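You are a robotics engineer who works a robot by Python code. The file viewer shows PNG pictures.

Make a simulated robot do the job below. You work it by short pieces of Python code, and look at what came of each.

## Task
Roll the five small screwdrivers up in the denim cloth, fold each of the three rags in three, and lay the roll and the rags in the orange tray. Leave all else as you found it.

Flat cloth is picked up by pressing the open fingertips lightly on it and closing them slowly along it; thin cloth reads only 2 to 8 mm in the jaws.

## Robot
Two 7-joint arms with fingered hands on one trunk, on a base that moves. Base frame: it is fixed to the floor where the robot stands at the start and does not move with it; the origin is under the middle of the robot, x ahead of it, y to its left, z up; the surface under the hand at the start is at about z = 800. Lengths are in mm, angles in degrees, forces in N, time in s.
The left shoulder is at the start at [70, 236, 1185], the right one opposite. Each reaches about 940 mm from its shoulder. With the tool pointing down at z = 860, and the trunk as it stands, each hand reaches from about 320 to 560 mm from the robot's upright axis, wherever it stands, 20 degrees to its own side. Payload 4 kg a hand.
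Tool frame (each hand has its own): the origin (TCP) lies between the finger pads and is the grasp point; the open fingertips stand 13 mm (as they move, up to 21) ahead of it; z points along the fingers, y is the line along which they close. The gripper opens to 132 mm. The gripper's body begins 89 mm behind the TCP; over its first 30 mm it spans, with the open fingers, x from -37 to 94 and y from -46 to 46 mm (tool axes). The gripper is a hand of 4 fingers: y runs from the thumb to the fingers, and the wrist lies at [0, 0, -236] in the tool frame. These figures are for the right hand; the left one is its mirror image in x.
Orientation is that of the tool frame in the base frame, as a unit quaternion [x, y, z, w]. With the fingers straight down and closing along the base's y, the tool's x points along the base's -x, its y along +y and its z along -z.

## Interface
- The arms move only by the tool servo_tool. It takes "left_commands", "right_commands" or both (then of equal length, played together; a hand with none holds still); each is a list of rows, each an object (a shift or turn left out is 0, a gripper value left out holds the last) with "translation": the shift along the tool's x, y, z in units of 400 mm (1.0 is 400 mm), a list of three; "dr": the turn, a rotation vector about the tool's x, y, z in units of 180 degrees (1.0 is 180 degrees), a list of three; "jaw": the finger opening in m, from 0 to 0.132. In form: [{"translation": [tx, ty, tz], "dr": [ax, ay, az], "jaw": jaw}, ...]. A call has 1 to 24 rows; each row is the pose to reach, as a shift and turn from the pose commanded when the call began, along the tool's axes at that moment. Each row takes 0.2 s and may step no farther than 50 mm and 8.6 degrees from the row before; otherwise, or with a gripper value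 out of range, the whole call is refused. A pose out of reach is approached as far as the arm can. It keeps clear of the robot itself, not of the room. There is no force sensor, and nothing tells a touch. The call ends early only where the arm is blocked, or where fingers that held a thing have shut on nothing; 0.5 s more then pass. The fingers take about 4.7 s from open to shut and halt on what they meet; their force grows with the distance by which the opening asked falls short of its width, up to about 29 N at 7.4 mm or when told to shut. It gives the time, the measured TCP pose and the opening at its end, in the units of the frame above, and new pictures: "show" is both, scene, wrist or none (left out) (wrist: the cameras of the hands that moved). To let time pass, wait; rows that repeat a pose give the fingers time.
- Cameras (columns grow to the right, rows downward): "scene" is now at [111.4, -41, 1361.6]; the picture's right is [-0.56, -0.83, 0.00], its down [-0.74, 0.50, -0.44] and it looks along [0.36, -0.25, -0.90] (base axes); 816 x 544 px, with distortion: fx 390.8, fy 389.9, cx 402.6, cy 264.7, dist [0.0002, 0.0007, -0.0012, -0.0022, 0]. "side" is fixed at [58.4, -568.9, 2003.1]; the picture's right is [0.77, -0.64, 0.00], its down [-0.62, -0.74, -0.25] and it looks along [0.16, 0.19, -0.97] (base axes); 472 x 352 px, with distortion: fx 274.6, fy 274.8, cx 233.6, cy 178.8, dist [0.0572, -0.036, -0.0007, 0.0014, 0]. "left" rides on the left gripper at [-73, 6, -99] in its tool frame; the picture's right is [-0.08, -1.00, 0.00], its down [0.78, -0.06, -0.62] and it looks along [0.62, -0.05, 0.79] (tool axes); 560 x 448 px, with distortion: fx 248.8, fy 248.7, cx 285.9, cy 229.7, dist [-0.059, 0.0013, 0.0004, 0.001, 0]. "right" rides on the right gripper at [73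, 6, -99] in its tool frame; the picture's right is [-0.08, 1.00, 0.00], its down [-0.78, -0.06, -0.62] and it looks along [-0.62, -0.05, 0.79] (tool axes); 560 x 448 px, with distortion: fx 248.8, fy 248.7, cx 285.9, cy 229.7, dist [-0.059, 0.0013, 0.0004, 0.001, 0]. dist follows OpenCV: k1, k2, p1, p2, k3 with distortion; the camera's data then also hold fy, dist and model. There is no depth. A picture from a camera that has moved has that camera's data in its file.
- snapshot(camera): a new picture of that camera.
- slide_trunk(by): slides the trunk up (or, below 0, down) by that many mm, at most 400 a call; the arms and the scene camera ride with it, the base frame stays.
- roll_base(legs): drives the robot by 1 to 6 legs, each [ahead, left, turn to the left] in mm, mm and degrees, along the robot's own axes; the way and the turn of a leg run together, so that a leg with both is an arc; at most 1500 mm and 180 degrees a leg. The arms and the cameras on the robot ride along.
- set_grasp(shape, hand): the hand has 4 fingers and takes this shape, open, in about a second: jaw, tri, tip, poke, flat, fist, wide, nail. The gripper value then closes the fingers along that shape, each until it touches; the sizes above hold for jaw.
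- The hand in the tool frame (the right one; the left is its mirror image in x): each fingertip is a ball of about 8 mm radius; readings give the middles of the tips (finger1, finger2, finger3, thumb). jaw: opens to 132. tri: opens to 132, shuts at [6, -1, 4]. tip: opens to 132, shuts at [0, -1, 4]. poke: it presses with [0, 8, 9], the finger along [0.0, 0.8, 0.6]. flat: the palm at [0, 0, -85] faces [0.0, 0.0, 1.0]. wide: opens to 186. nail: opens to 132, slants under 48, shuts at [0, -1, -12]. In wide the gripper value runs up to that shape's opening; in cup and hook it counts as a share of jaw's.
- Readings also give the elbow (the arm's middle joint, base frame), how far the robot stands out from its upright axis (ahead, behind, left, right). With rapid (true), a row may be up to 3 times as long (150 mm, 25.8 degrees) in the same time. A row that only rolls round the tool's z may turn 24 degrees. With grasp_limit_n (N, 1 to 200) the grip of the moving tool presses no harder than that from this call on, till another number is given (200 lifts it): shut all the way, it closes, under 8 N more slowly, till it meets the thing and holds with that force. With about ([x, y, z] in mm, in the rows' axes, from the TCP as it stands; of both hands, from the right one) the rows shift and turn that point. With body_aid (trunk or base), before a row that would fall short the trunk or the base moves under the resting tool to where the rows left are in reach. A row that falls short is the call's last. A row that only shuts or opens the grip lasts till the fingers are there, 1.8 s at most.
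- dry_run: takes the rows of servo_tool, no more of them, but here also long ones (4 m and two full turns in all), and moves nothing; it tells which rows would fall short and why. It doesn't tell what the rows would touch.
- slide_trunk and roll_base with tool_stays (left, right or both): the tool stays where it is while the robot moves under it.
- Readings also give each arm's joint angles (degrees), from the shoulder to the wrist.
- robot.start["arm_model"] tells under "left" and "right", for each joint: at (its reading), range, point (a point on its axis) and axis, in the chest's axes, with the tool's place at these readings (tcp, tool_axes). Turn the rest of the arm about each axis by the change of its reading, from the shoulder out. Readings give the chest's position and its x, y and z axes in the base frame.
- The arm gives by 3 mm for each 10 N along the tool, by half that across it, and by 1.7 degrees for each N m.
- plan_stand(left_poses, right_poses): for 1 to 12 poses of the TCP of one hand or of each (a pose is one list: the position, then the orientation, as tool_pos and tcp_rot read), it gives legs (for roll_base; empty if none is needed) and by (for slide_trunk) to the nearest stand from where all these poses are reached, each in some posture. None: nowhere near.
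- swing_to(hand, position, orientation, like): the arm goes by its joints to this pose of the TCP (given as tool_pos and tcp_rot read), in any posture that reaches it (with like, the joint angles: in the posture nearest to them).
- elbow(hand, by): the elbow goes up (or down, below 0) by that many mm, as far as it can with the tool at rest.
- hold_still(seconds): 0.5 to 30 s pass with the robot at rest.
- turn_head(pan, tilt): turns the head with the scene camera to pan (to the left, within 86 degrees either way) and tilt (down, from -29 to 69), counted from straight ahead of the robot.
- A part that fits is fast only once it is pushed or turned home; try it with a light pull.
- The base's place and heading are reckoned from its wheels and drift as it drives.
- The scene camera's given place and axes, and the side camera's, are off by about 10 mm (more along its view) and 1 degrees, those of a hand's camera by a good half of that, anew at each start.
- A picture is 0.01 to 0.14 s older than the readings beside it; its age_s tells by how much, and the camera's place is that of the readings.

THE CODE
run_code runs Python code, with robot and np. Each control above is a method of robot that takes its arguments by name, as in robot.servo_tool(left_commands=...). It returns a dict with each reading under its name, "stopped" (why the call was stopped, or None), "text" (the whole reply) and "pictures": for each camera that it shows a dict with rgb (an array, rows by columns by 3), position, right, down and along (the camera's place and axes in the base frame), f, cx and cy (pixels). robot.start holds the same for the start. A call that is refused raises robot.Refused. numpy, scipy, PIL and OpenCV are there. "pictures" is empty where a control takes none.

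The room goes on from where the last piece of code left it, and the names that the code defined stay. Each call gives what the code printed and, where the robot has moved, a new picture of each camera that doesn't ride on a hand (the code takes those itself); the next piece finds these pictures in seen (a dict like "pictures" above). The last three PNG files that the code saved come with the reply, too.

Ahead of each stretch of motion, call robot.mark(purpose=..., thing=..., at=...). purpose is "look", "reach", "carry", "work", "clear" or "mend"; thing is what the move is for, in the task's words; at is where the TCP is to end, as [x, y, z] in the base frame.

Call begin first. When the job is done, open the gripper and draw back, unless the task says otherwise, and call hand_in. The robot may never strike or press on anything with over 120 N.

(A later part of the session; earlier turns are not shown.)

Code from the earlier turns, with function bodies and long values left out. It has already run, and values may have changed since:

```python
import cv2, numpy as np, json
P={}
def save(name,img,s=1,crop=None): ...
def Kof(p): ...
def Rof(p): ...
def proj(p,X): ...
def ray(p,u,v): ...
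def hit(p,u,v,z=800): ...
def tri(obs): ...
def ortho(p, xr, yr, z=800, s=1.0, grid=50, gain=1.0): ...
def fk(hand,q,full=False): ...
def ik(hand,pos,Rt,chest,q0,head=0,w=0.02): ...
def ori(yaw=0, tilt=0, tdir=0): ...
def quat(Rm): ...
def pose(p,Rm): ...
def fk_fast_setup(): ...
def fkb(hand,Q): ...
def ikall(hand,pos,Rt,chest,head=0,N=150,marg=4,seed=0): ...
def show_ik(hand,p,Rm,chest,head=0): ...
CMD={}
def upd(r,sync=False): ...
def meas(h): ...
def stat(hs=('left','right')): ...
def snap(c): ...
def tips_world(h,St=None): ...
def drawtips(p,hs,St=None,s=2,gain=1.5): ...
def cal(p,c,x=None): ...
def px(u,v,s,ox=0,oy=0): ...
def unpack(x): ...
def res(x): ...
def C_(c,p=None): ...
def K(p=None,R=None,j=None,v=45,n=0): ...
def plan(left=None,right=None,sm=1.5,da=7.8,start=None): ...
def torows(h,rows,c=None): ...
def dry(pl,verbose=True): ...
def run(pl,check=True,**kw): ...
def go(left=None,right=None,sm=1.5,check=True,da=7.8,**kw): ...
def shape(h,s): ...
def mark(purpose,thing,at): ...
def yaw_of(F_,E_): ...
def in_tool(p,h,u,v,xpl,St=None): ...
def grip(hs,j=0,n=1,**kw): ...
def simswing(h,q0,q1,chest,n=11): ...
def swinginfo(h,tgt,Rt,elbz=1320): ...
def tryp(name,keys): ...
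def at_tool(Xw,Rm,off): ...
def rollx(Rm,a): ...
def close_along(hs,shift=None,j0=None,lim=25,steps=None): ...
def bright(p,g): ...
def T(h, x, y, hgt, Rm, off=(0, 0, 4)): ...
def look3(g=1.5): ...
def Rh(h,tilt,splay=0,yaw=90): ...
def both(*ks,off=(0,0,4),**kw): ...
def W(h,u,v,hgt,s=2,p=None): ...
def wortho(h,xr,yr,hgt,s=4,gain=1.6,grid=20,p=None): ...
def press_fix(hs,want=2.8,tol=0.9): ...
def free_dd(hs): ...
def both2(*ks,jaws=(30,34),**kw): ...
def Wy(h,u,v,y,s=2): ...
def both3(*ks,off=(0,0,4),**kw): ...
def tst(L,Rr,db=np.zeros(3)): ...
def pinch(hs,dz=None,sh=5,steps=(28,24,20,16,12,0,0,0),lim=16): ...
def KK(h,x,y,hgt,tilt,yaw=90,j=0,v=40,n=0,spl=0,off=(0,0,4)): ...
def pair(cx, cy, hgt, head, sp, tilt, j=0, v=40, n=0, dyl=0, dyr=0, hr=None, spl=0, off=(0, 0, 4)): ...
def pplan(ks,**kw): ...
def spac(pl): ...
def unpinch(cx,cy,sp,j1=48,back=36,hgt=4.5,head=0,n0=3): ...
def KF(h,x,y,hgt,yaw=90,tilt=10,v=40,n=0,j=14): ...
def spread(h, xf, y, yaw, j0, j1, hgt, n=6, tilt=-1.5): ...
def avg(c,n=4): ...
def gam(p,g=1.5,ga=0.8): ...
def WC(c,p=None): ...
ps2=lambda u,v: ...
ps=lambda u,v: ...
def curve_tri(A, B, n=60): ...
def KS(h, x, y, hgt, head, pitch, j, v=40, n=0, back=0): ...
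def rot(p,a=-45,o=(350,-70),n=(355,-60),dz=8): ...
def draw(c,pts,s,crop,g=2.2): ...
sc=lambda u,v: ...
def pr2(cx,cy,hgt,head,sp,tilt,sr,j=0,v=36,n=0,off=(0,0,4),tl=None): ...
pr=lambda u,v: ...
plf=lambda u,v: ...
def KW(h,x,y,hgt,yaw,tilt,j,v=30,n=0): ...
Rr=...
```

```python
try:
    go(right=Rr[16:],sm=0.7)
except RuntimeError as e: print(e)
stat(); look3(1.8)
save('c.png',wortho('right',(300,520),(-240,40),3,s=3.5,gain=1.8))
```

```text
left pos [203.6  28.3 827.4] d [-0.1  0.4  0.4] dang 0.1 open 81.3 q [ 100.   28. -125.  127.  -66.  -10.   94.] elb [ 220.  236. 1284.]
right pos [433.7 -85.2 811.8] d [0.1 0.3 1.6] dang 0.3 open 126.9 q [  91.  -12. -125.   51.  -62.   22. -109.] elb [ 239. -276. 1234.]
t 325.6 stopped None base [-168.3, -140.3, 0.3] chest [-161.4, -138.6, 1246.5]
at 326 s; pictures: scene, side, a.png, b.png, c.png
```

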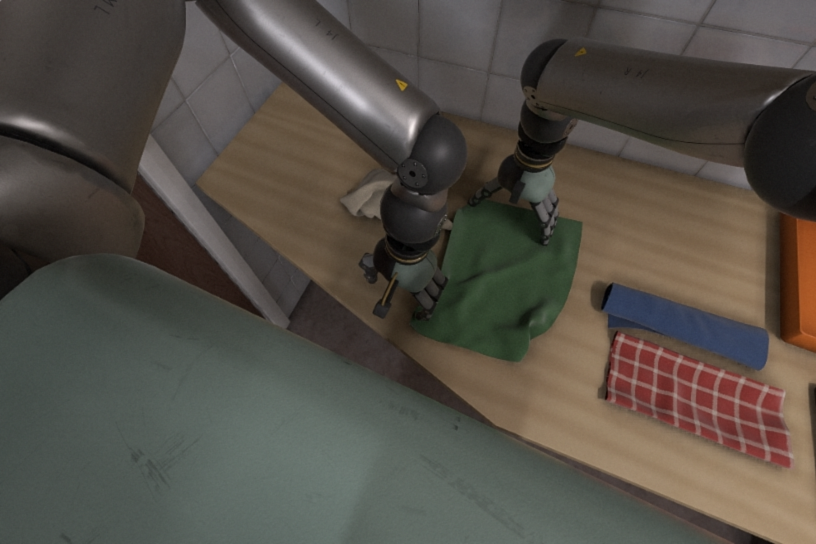

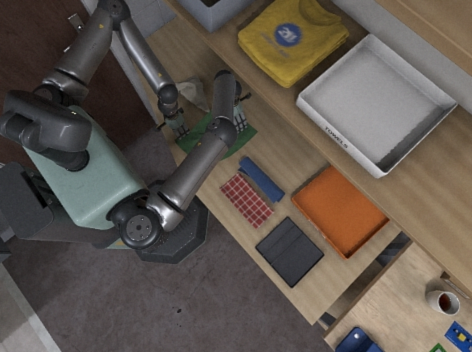

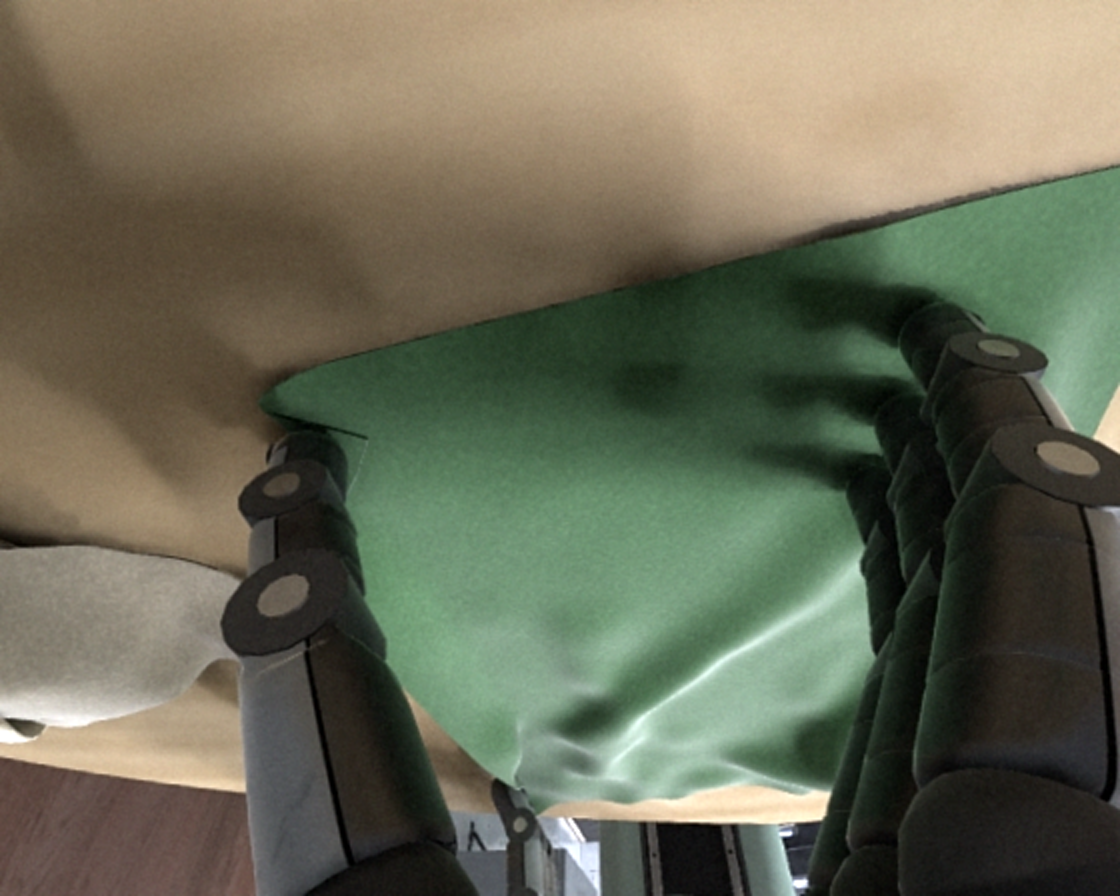

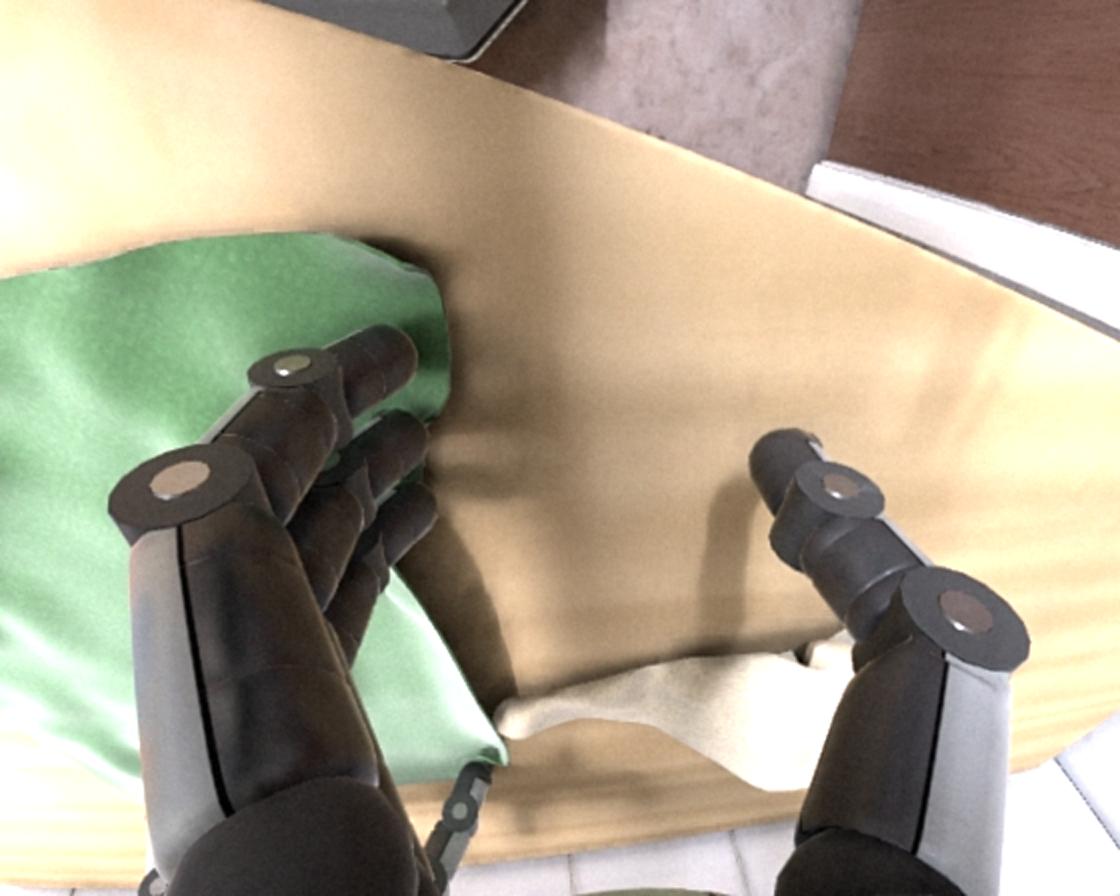

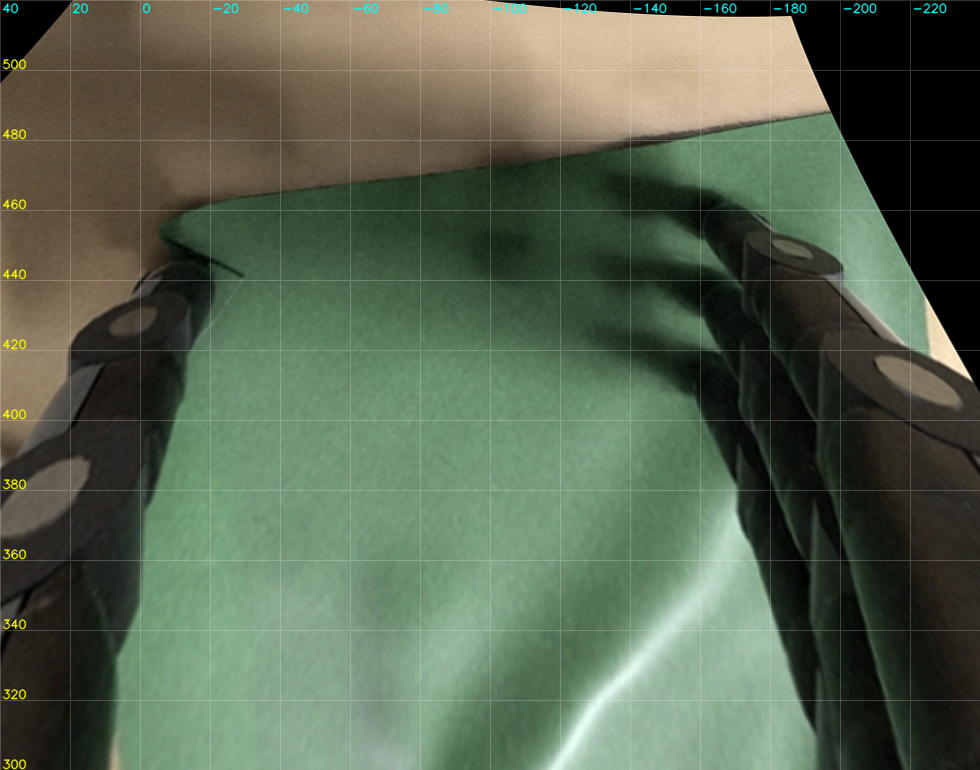

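```python
p,Rm=CMD['right']
mark('clear','green rag: brush the corner out and lift',p+[0,25,25])
try:
    go(right=[K(p+[0.5,5,3.5],Rm,132,6),K(p+[1,16,7],Rm,132,10),K(p+[0,22,24],Rm,120,20)],sm=0.7)
except RuntimeError as e: print(e)
stat(); look3(1.8)
save('c.png',wortho('right',(300,520),(-220,60),3,s=3.5,gain=1.8))
```

```text
left pos [203.6  28.3 827.3] d [-0.1  0.4  0.3] dang 0.1 open 81.3 q [ 100.   28. -125.  127.  -66.  -10.   94.] elb [ 220.  236. 1284.]
right pos [433.7 -62.9 835.3] d [0.1 0.6 1.1] dang 0.1 open 122.0 q [  93.  -15. -125.   48.  -64.   25. -109.] elb [ 233. -257. 1245.]
t 327.7 stopped None base [-168.3, -140.3, 0.3] chest [-161.2, -138.5, 1246.5]
at 328 s; pictures: scene, side, a.png, b.png, c.png
```

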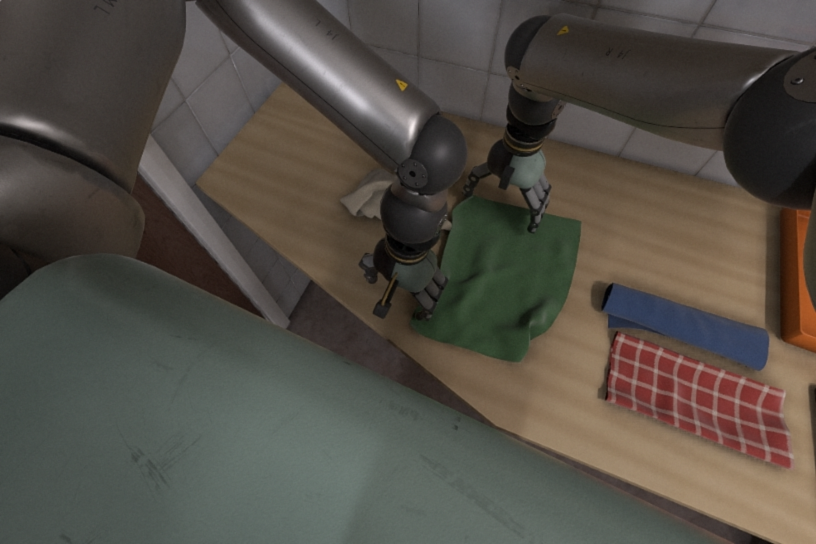

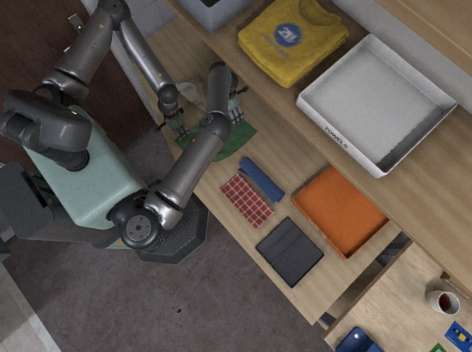

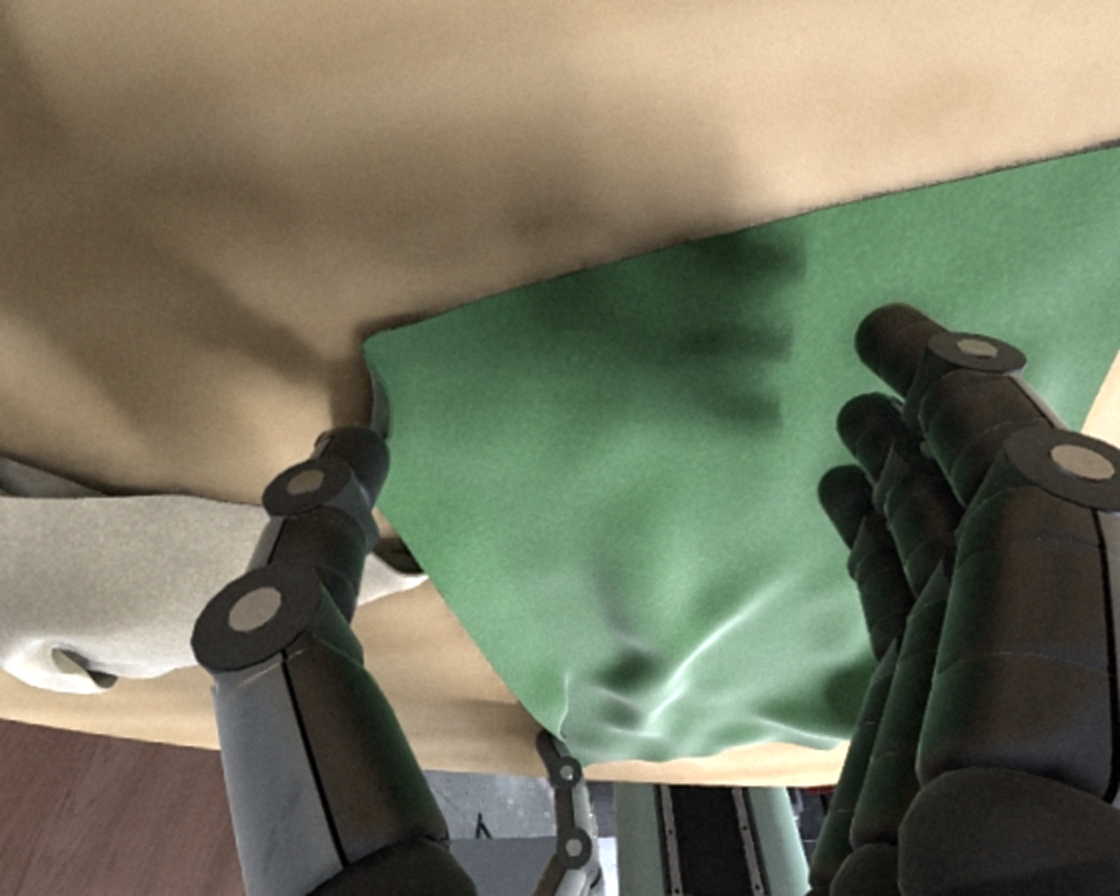

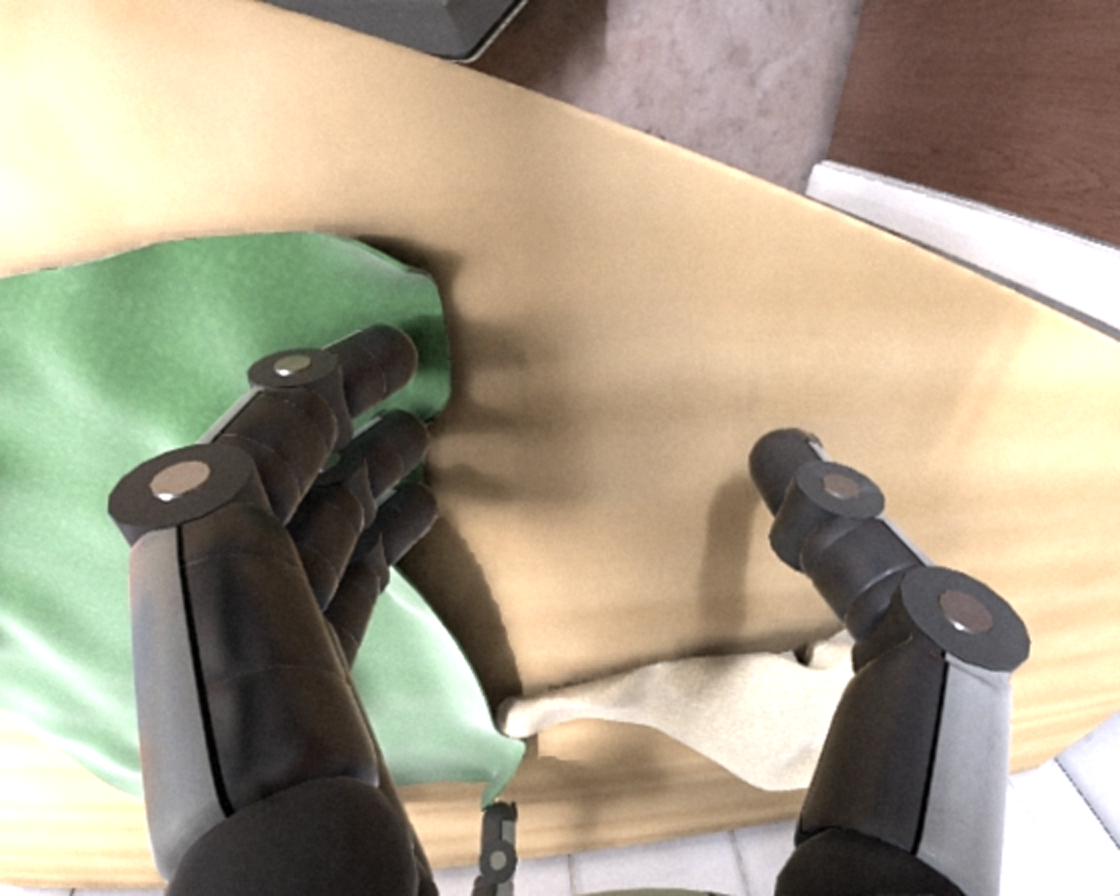

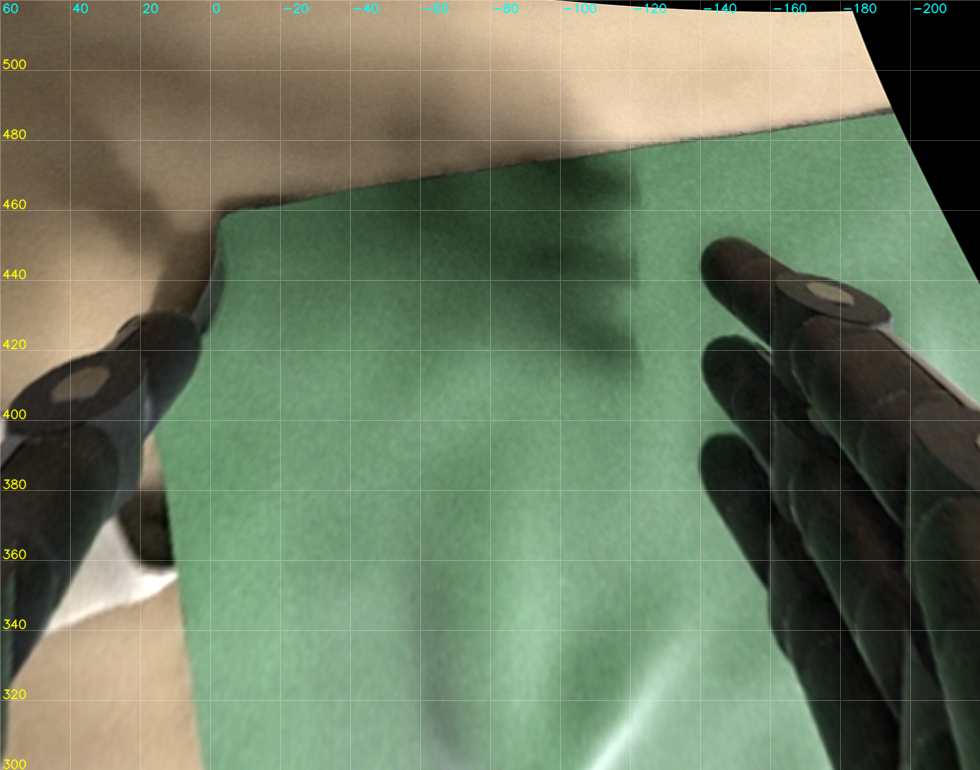

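```python
avg('scene',4)
save('c.png',ortho(C_('scene'),(90,540),(-350,260),z=806,s=2,gain=1.7))
save('a.png',bright(P['scene'],1.8),4,crop=(330,160,630,380))
```

```text
at 328 s; pictures: c.png, a.png
```

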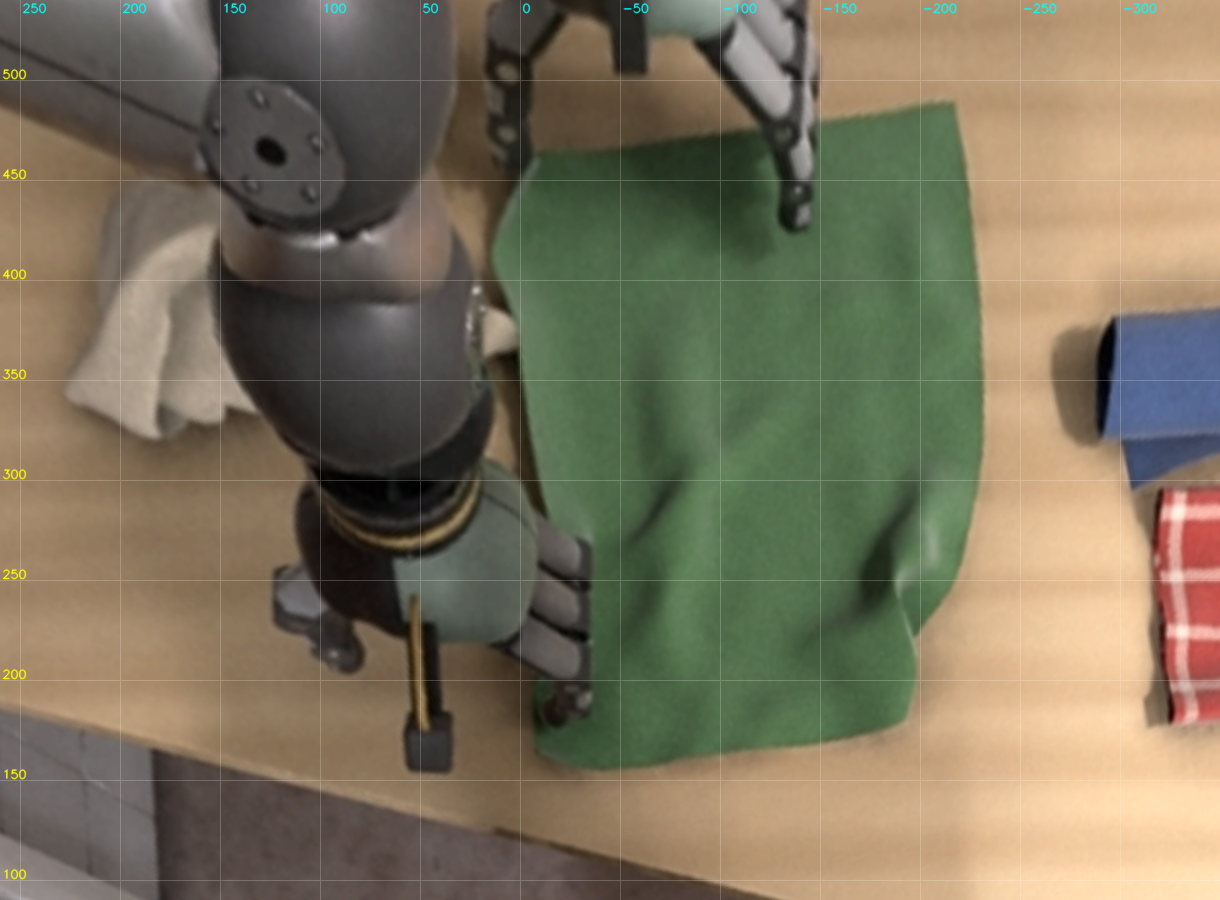

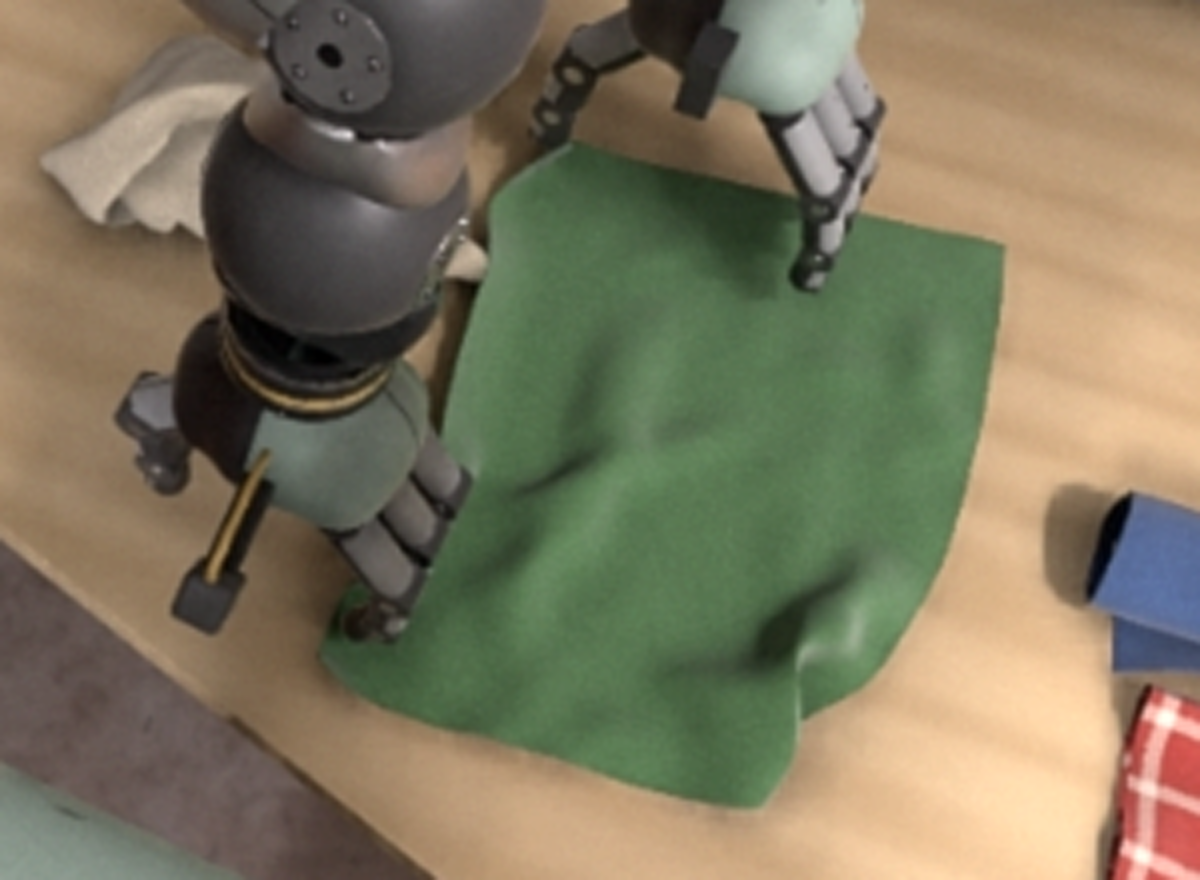

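```python
hd=7.5
Lp=np.array([359.,-40]); Rp=np.array([380.,-198])
Lk=[KK('left',215,22,38,0,172,44,25),KK('left',*(Lp+[-4,4]),34,-3.5,90+hd,44,30,11),KK('left',*Lp,16,-3.5,90+hd,44,14),KK('left',*Lp,2.0,-3.5,90+hd,44,7)]
Rk=[KK('right',430,-85,38,0,170,44,25),KK('right',*(Rp+[2,2]),34,-3.5,90+hd,44,30,11),KK('right',*Rp,16,-3.5,90+hd,44,14),KK('right',*Rp,3.5,-3.5,90+hd,44,7)]
pl=plan(Lk,Rk,sm=1.2); print(len(pl['left']),spac(pl),dry(pl))
mark('reach','green rag: far third line',[370,-119,808])
run(pl); stat(); look3(1.8)
```

```text
17 [252, 239, 226, 214, 203, 193, 184, 176, 170, 165, 162, 161, 161, 160, 159, 159, 159] True
left pos [368.3 -43.3 817.2] d [ 1.4 -0.   4.4] dang 0.6 open 44.8 q [  99.   14. -127.   88.  -56.   13.   -8.] elb [ 244.  157. 1284.]
right pos [ 381.7 -194.8  813.9] d [ 1.5 -0.3  5.4] dang 0.8 open 44.5 q [  89.   12. -112.   78.  -70.    6.  -30.] elb [ 251. -416. 1231.]
t 332.1 stopped None base [-168.3, -140.3, 0.4] chest [-162.9, -139.8, 1247.5]
at 332 s; pictures: scene, side, a.png, b.png
```

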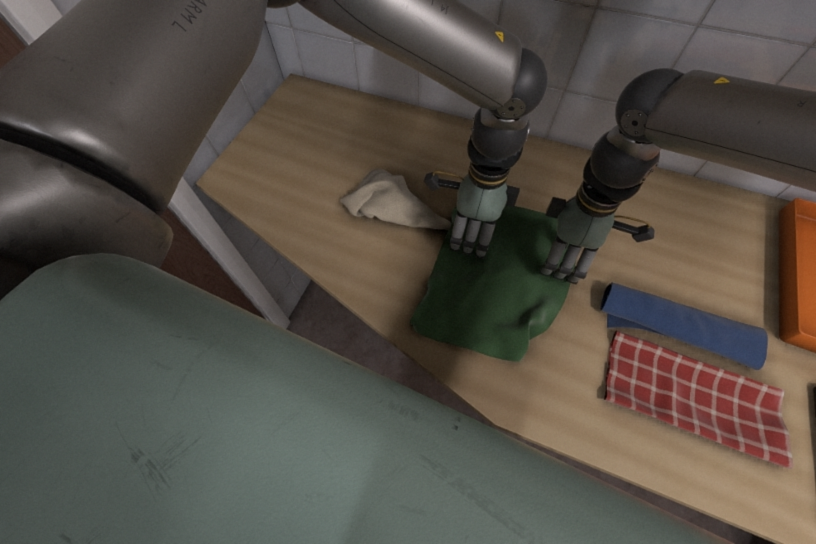

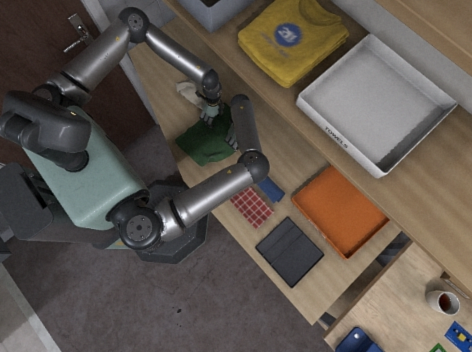

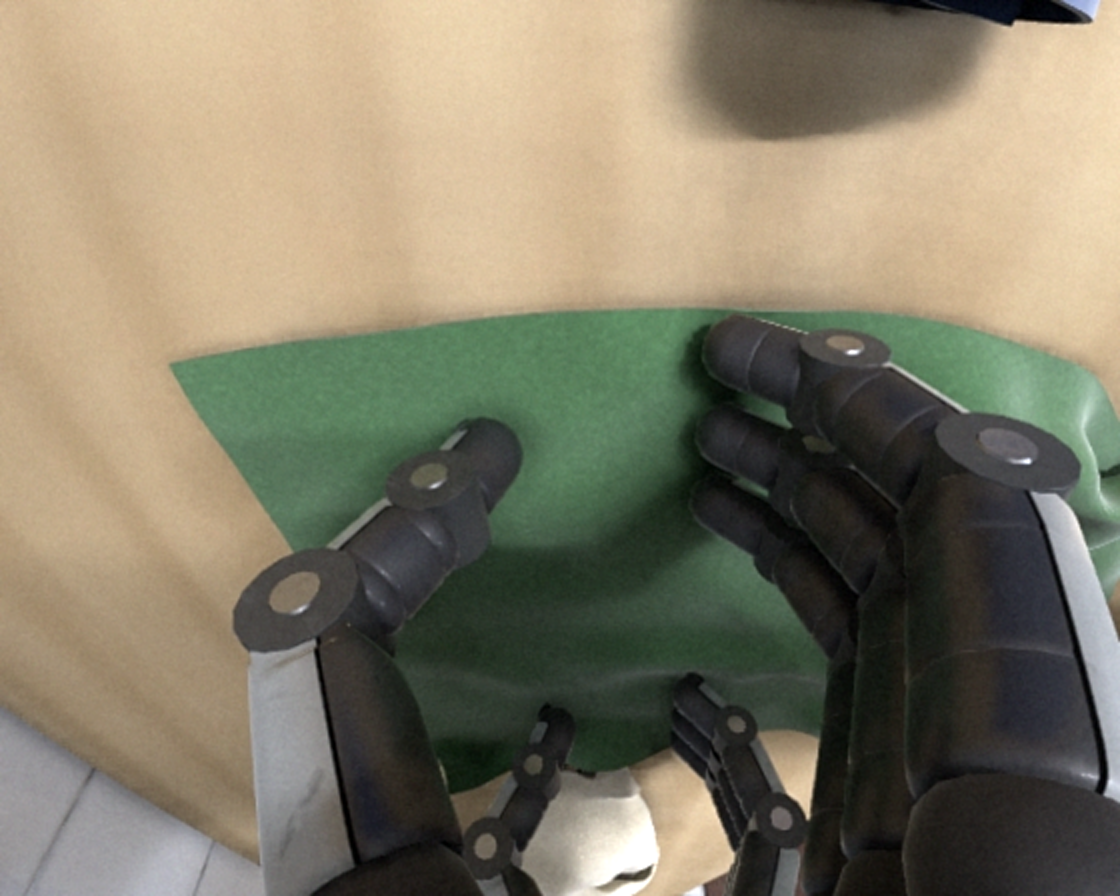

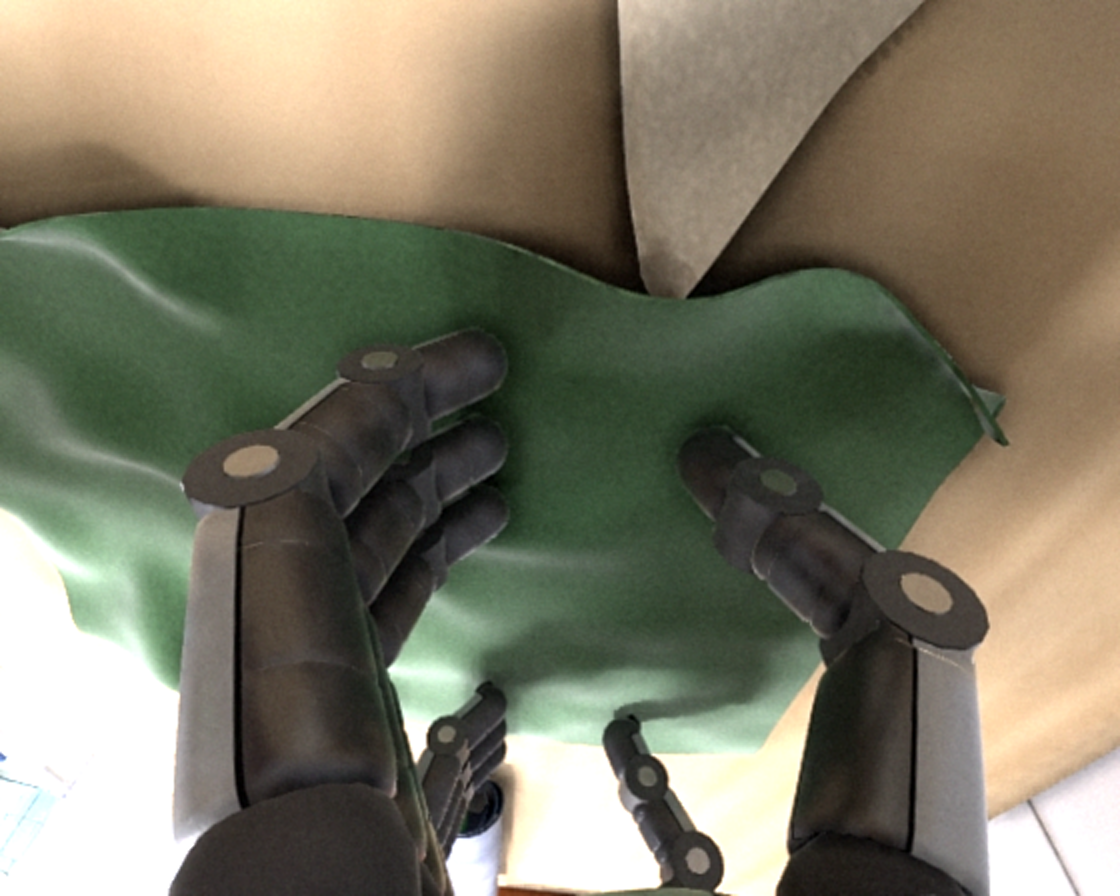

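```python
mark('work','green rag: pinch the third line',[370,-119,808])
try:
    pinch(['left','right'],dz={'left':0.7,'right':1.4},sh=0,steps=(40,36,32,28,24,20,16,12,0,0,0),lim=14)
except RuntimeError as e: print(e)
stat(); look3(1.8)
```

```text
left pos [367.1 -43.8 815. ] d [ 0.2 -0.5  1.5] dang 0.3 open 5.3 q [  99.   14. -127.   88.  -56.   13.   -9.] elb [ 244.  157. 1283.]
right pos [ 380.  -195.5  811.9] d [-0.2 -1.   2. ] dang 0.2 open 6.8 q [  89.   12. -112.   78.  -70.    6.  -30.] elb [ 251. -416. 1230.]
t 335.4 stopped None base [-168.3, -140.3, 0.4] chest [-161.3, -139.7, 1247.2]
at 336 s; pictures: scene, side, a.png, b.png
```

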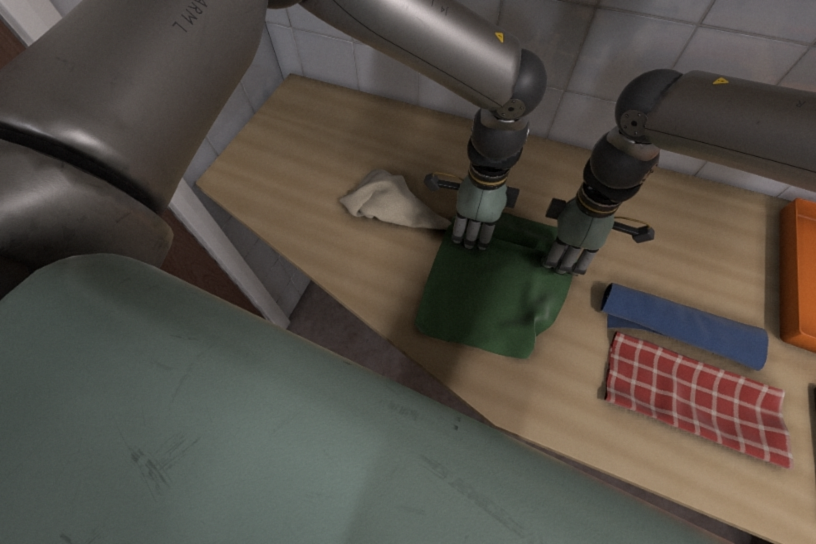

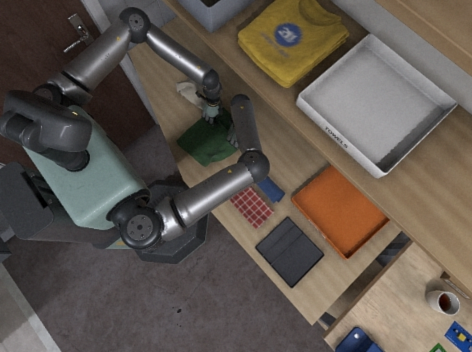

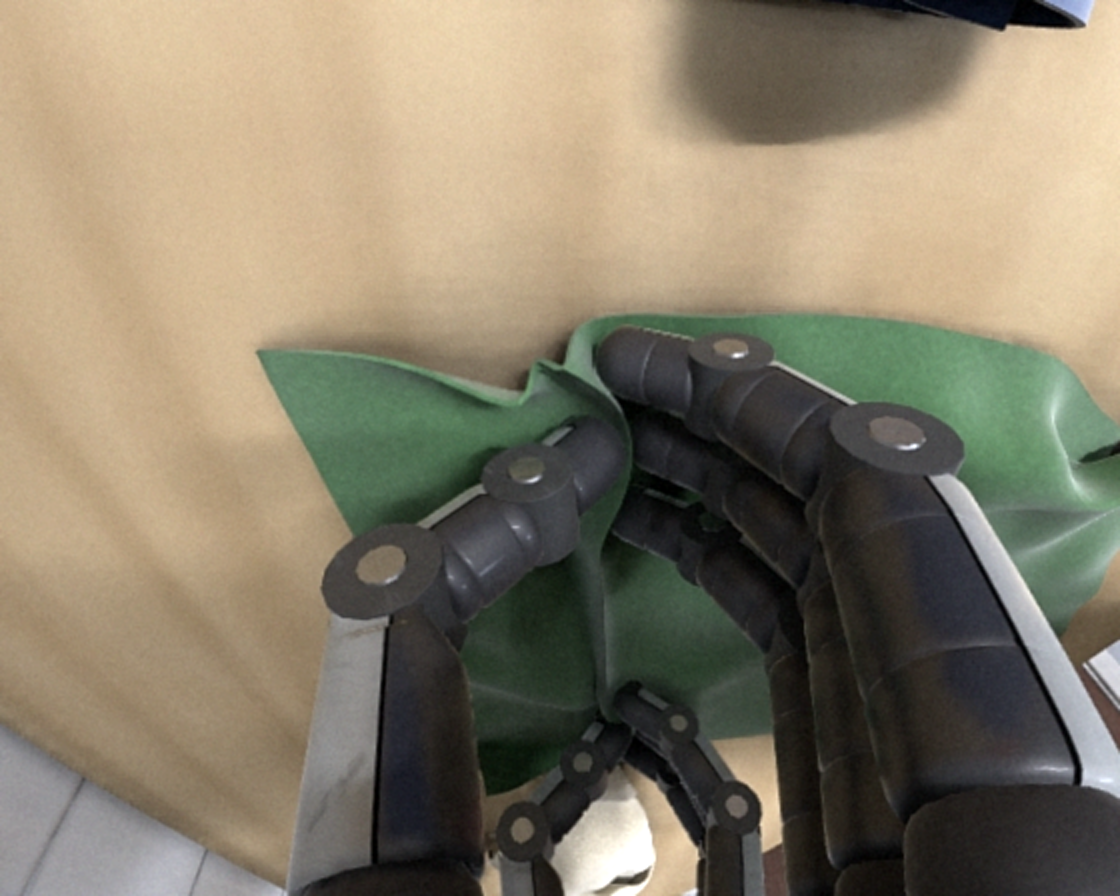

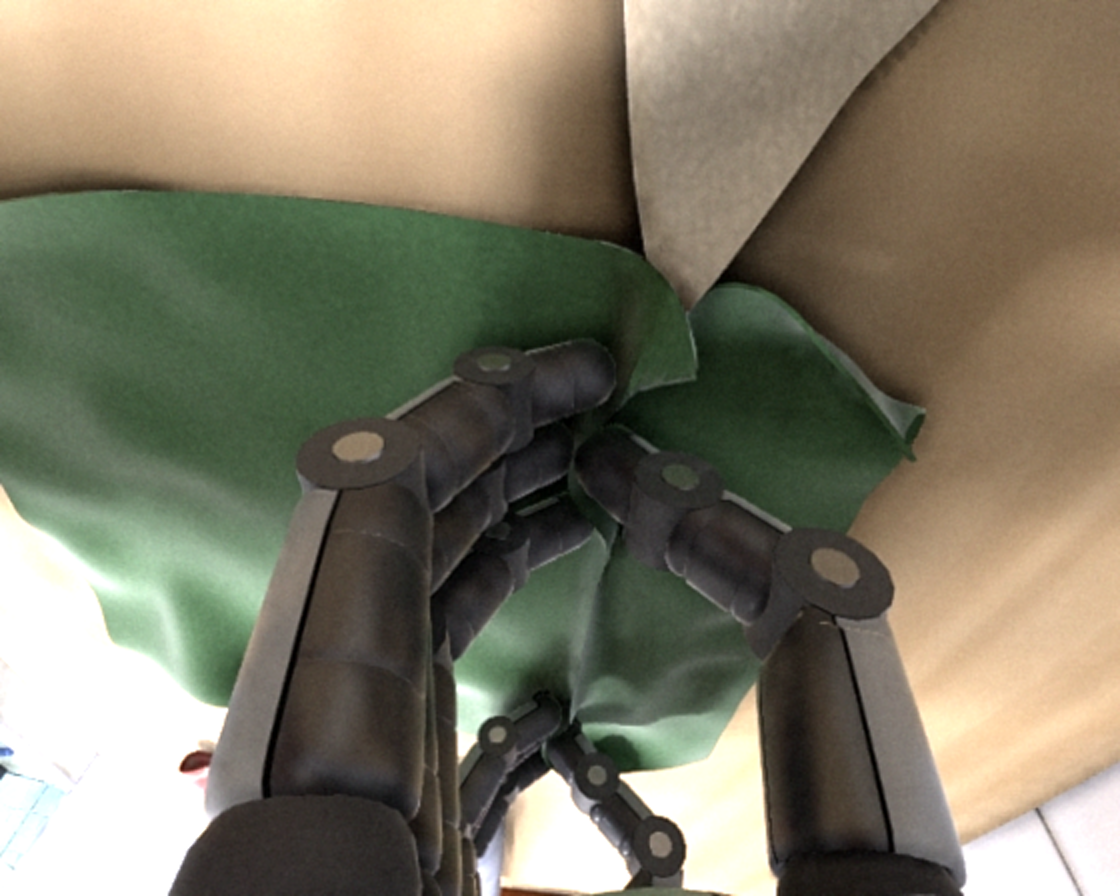

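```python
sp0=np.linalg.norm(Lp-Rp); print(sp0)
ks=[pair(369,-120,30,7.5,sp0+0.5,-2,0,14),pair(350,-135,110,5,sp0+2,4,0,26),pair(310,-158,190,2,sp0+3,9,0,30),pair(290,-166,228,0,sp0+3,10,0,26)]
pl=pplan(ks,sm=1.5); print(len(pl['left']),spac(pl),dry(pl))
mark('work','green rag: lift it by the third line',[290,-166,1032])
try: run(pl)
except RuntimeError as e: print(e)
stat(); look3(1.8)
save('c.png',bright(P['scene'],1.8),3,crop=(330,120,730,440))
```

```text
159.38946012832844
12 [159, 159, 160, 160, 161, 161, 161, 162, 162, 162, 162, 162] True
left pos [ 296.9  -88.9 1039.1] d [-0.1 -0.8  0.4] dang 0.3 open 4.6 q [ 126.   18. -111.  119.  -68.   15.    9.] elb [ 184.  178. 1435.]
right pos [ 289.8 -244.7 1034.1] d [ 0.5 -1.   1.2] dang 0.1 open 3.4 q [ 124.   29. -110.  126.  -71.   12.    5.] elb [ 175. -515. 1417.]
t 338.8 stopped None base [-168.3, -140.3, 0.3] chest [-161.7, -140.1, 1245.7]
at 340 s; pictures: scene, side, a.png, b.png, c.png
```

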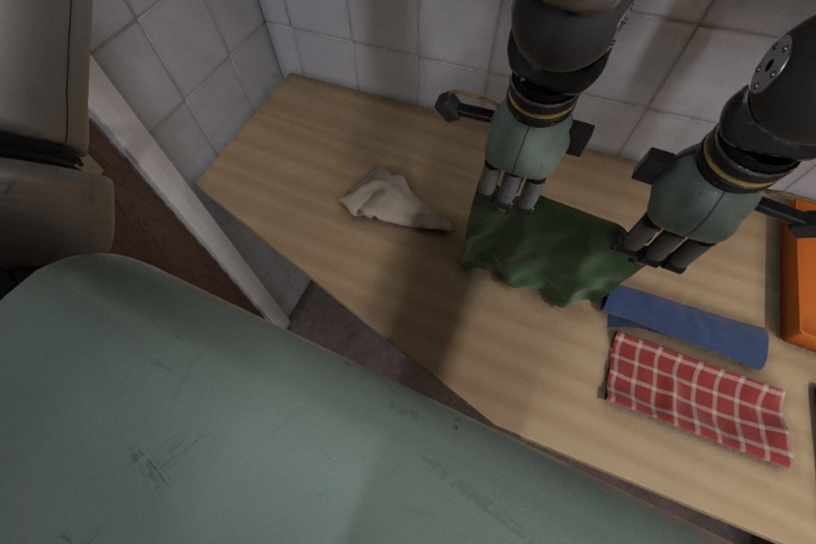

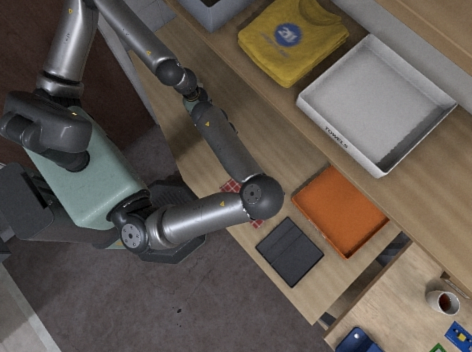

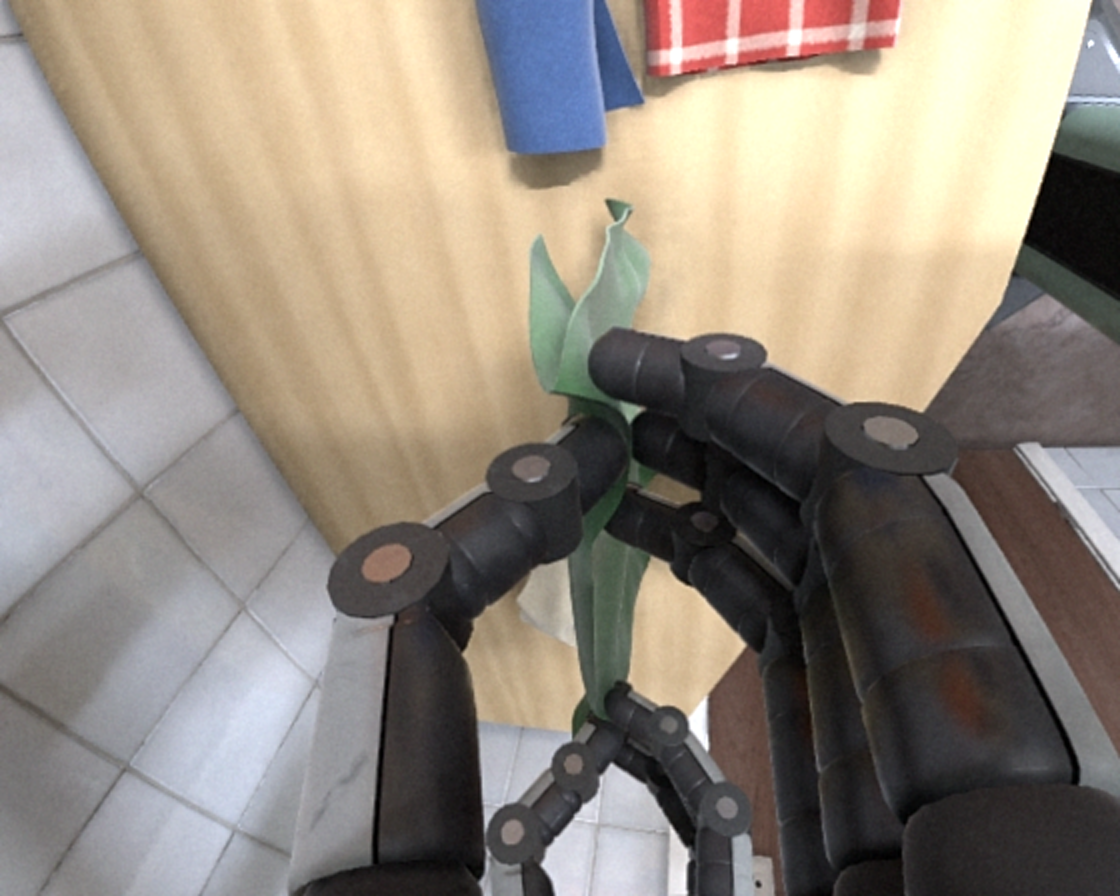

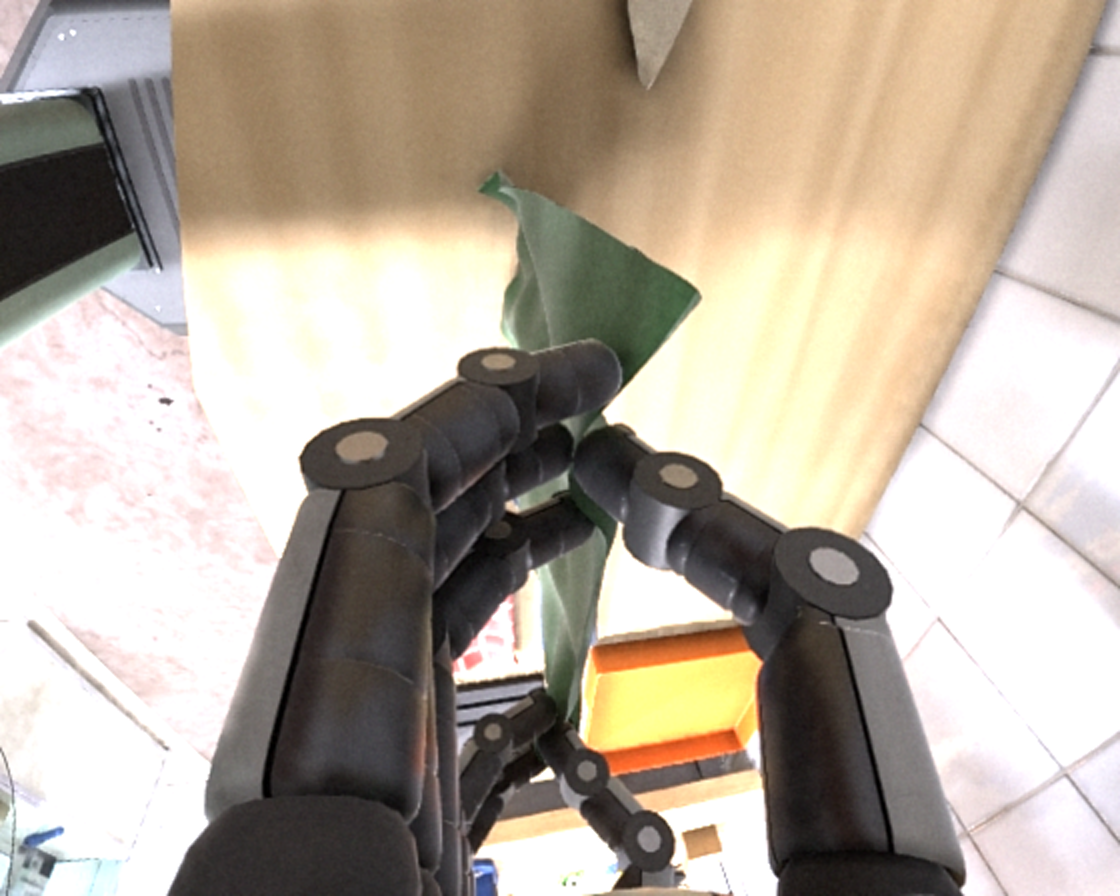

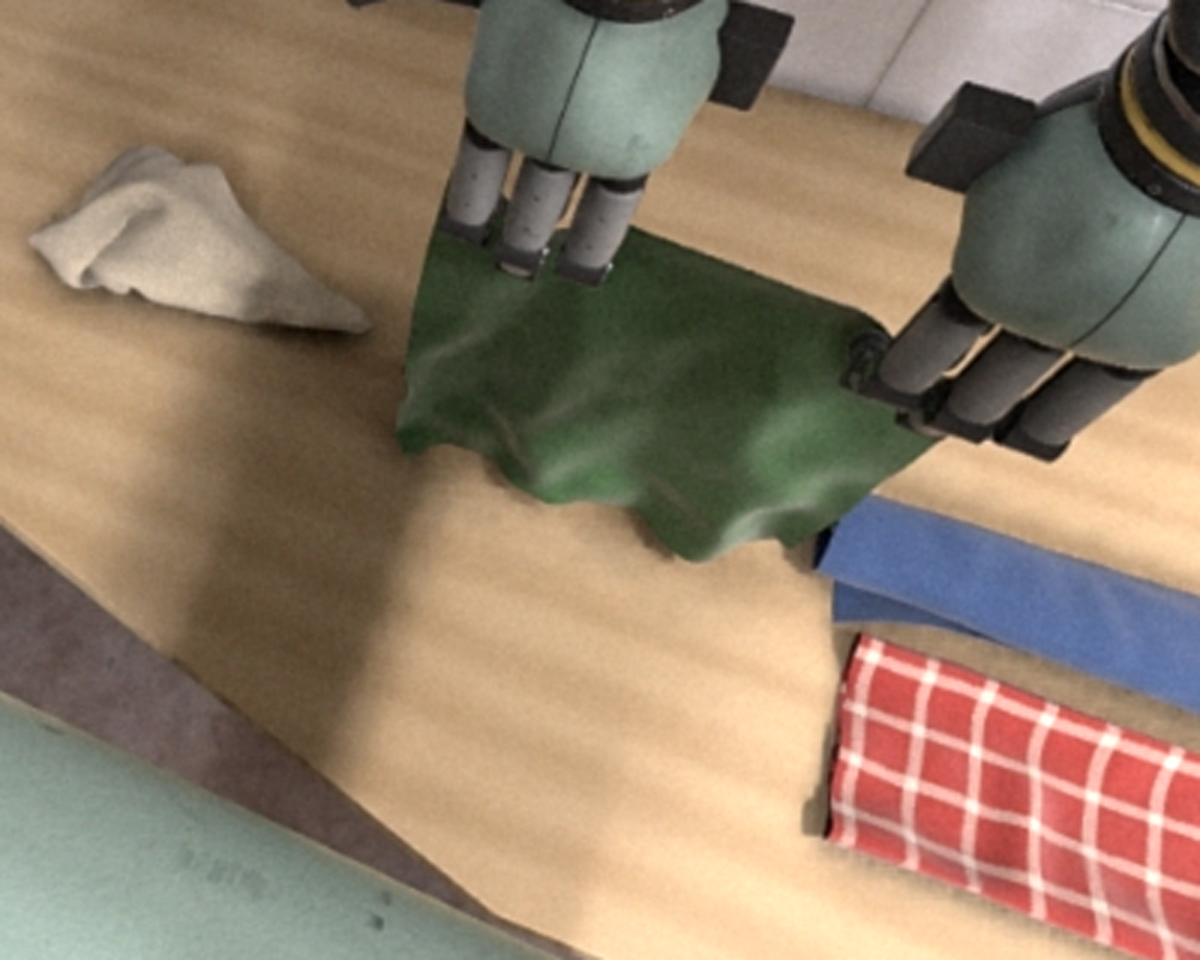

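```python
avg('scene',4); avg('left',3); avg('right',3)
save('a.png',gam(P['right'],0.7) if False else bright(P['right'],1.5),6,crop=(240,70,380,230))
save('b.png',bright(P['left'],1.5),6,crop=(210,60,380,220))
save('c.png',bright(P['scene'],2.4),6,crop=(450,180,650,330))
```

```text
at 340 s; pictures: a.png, b.png, c.png
```

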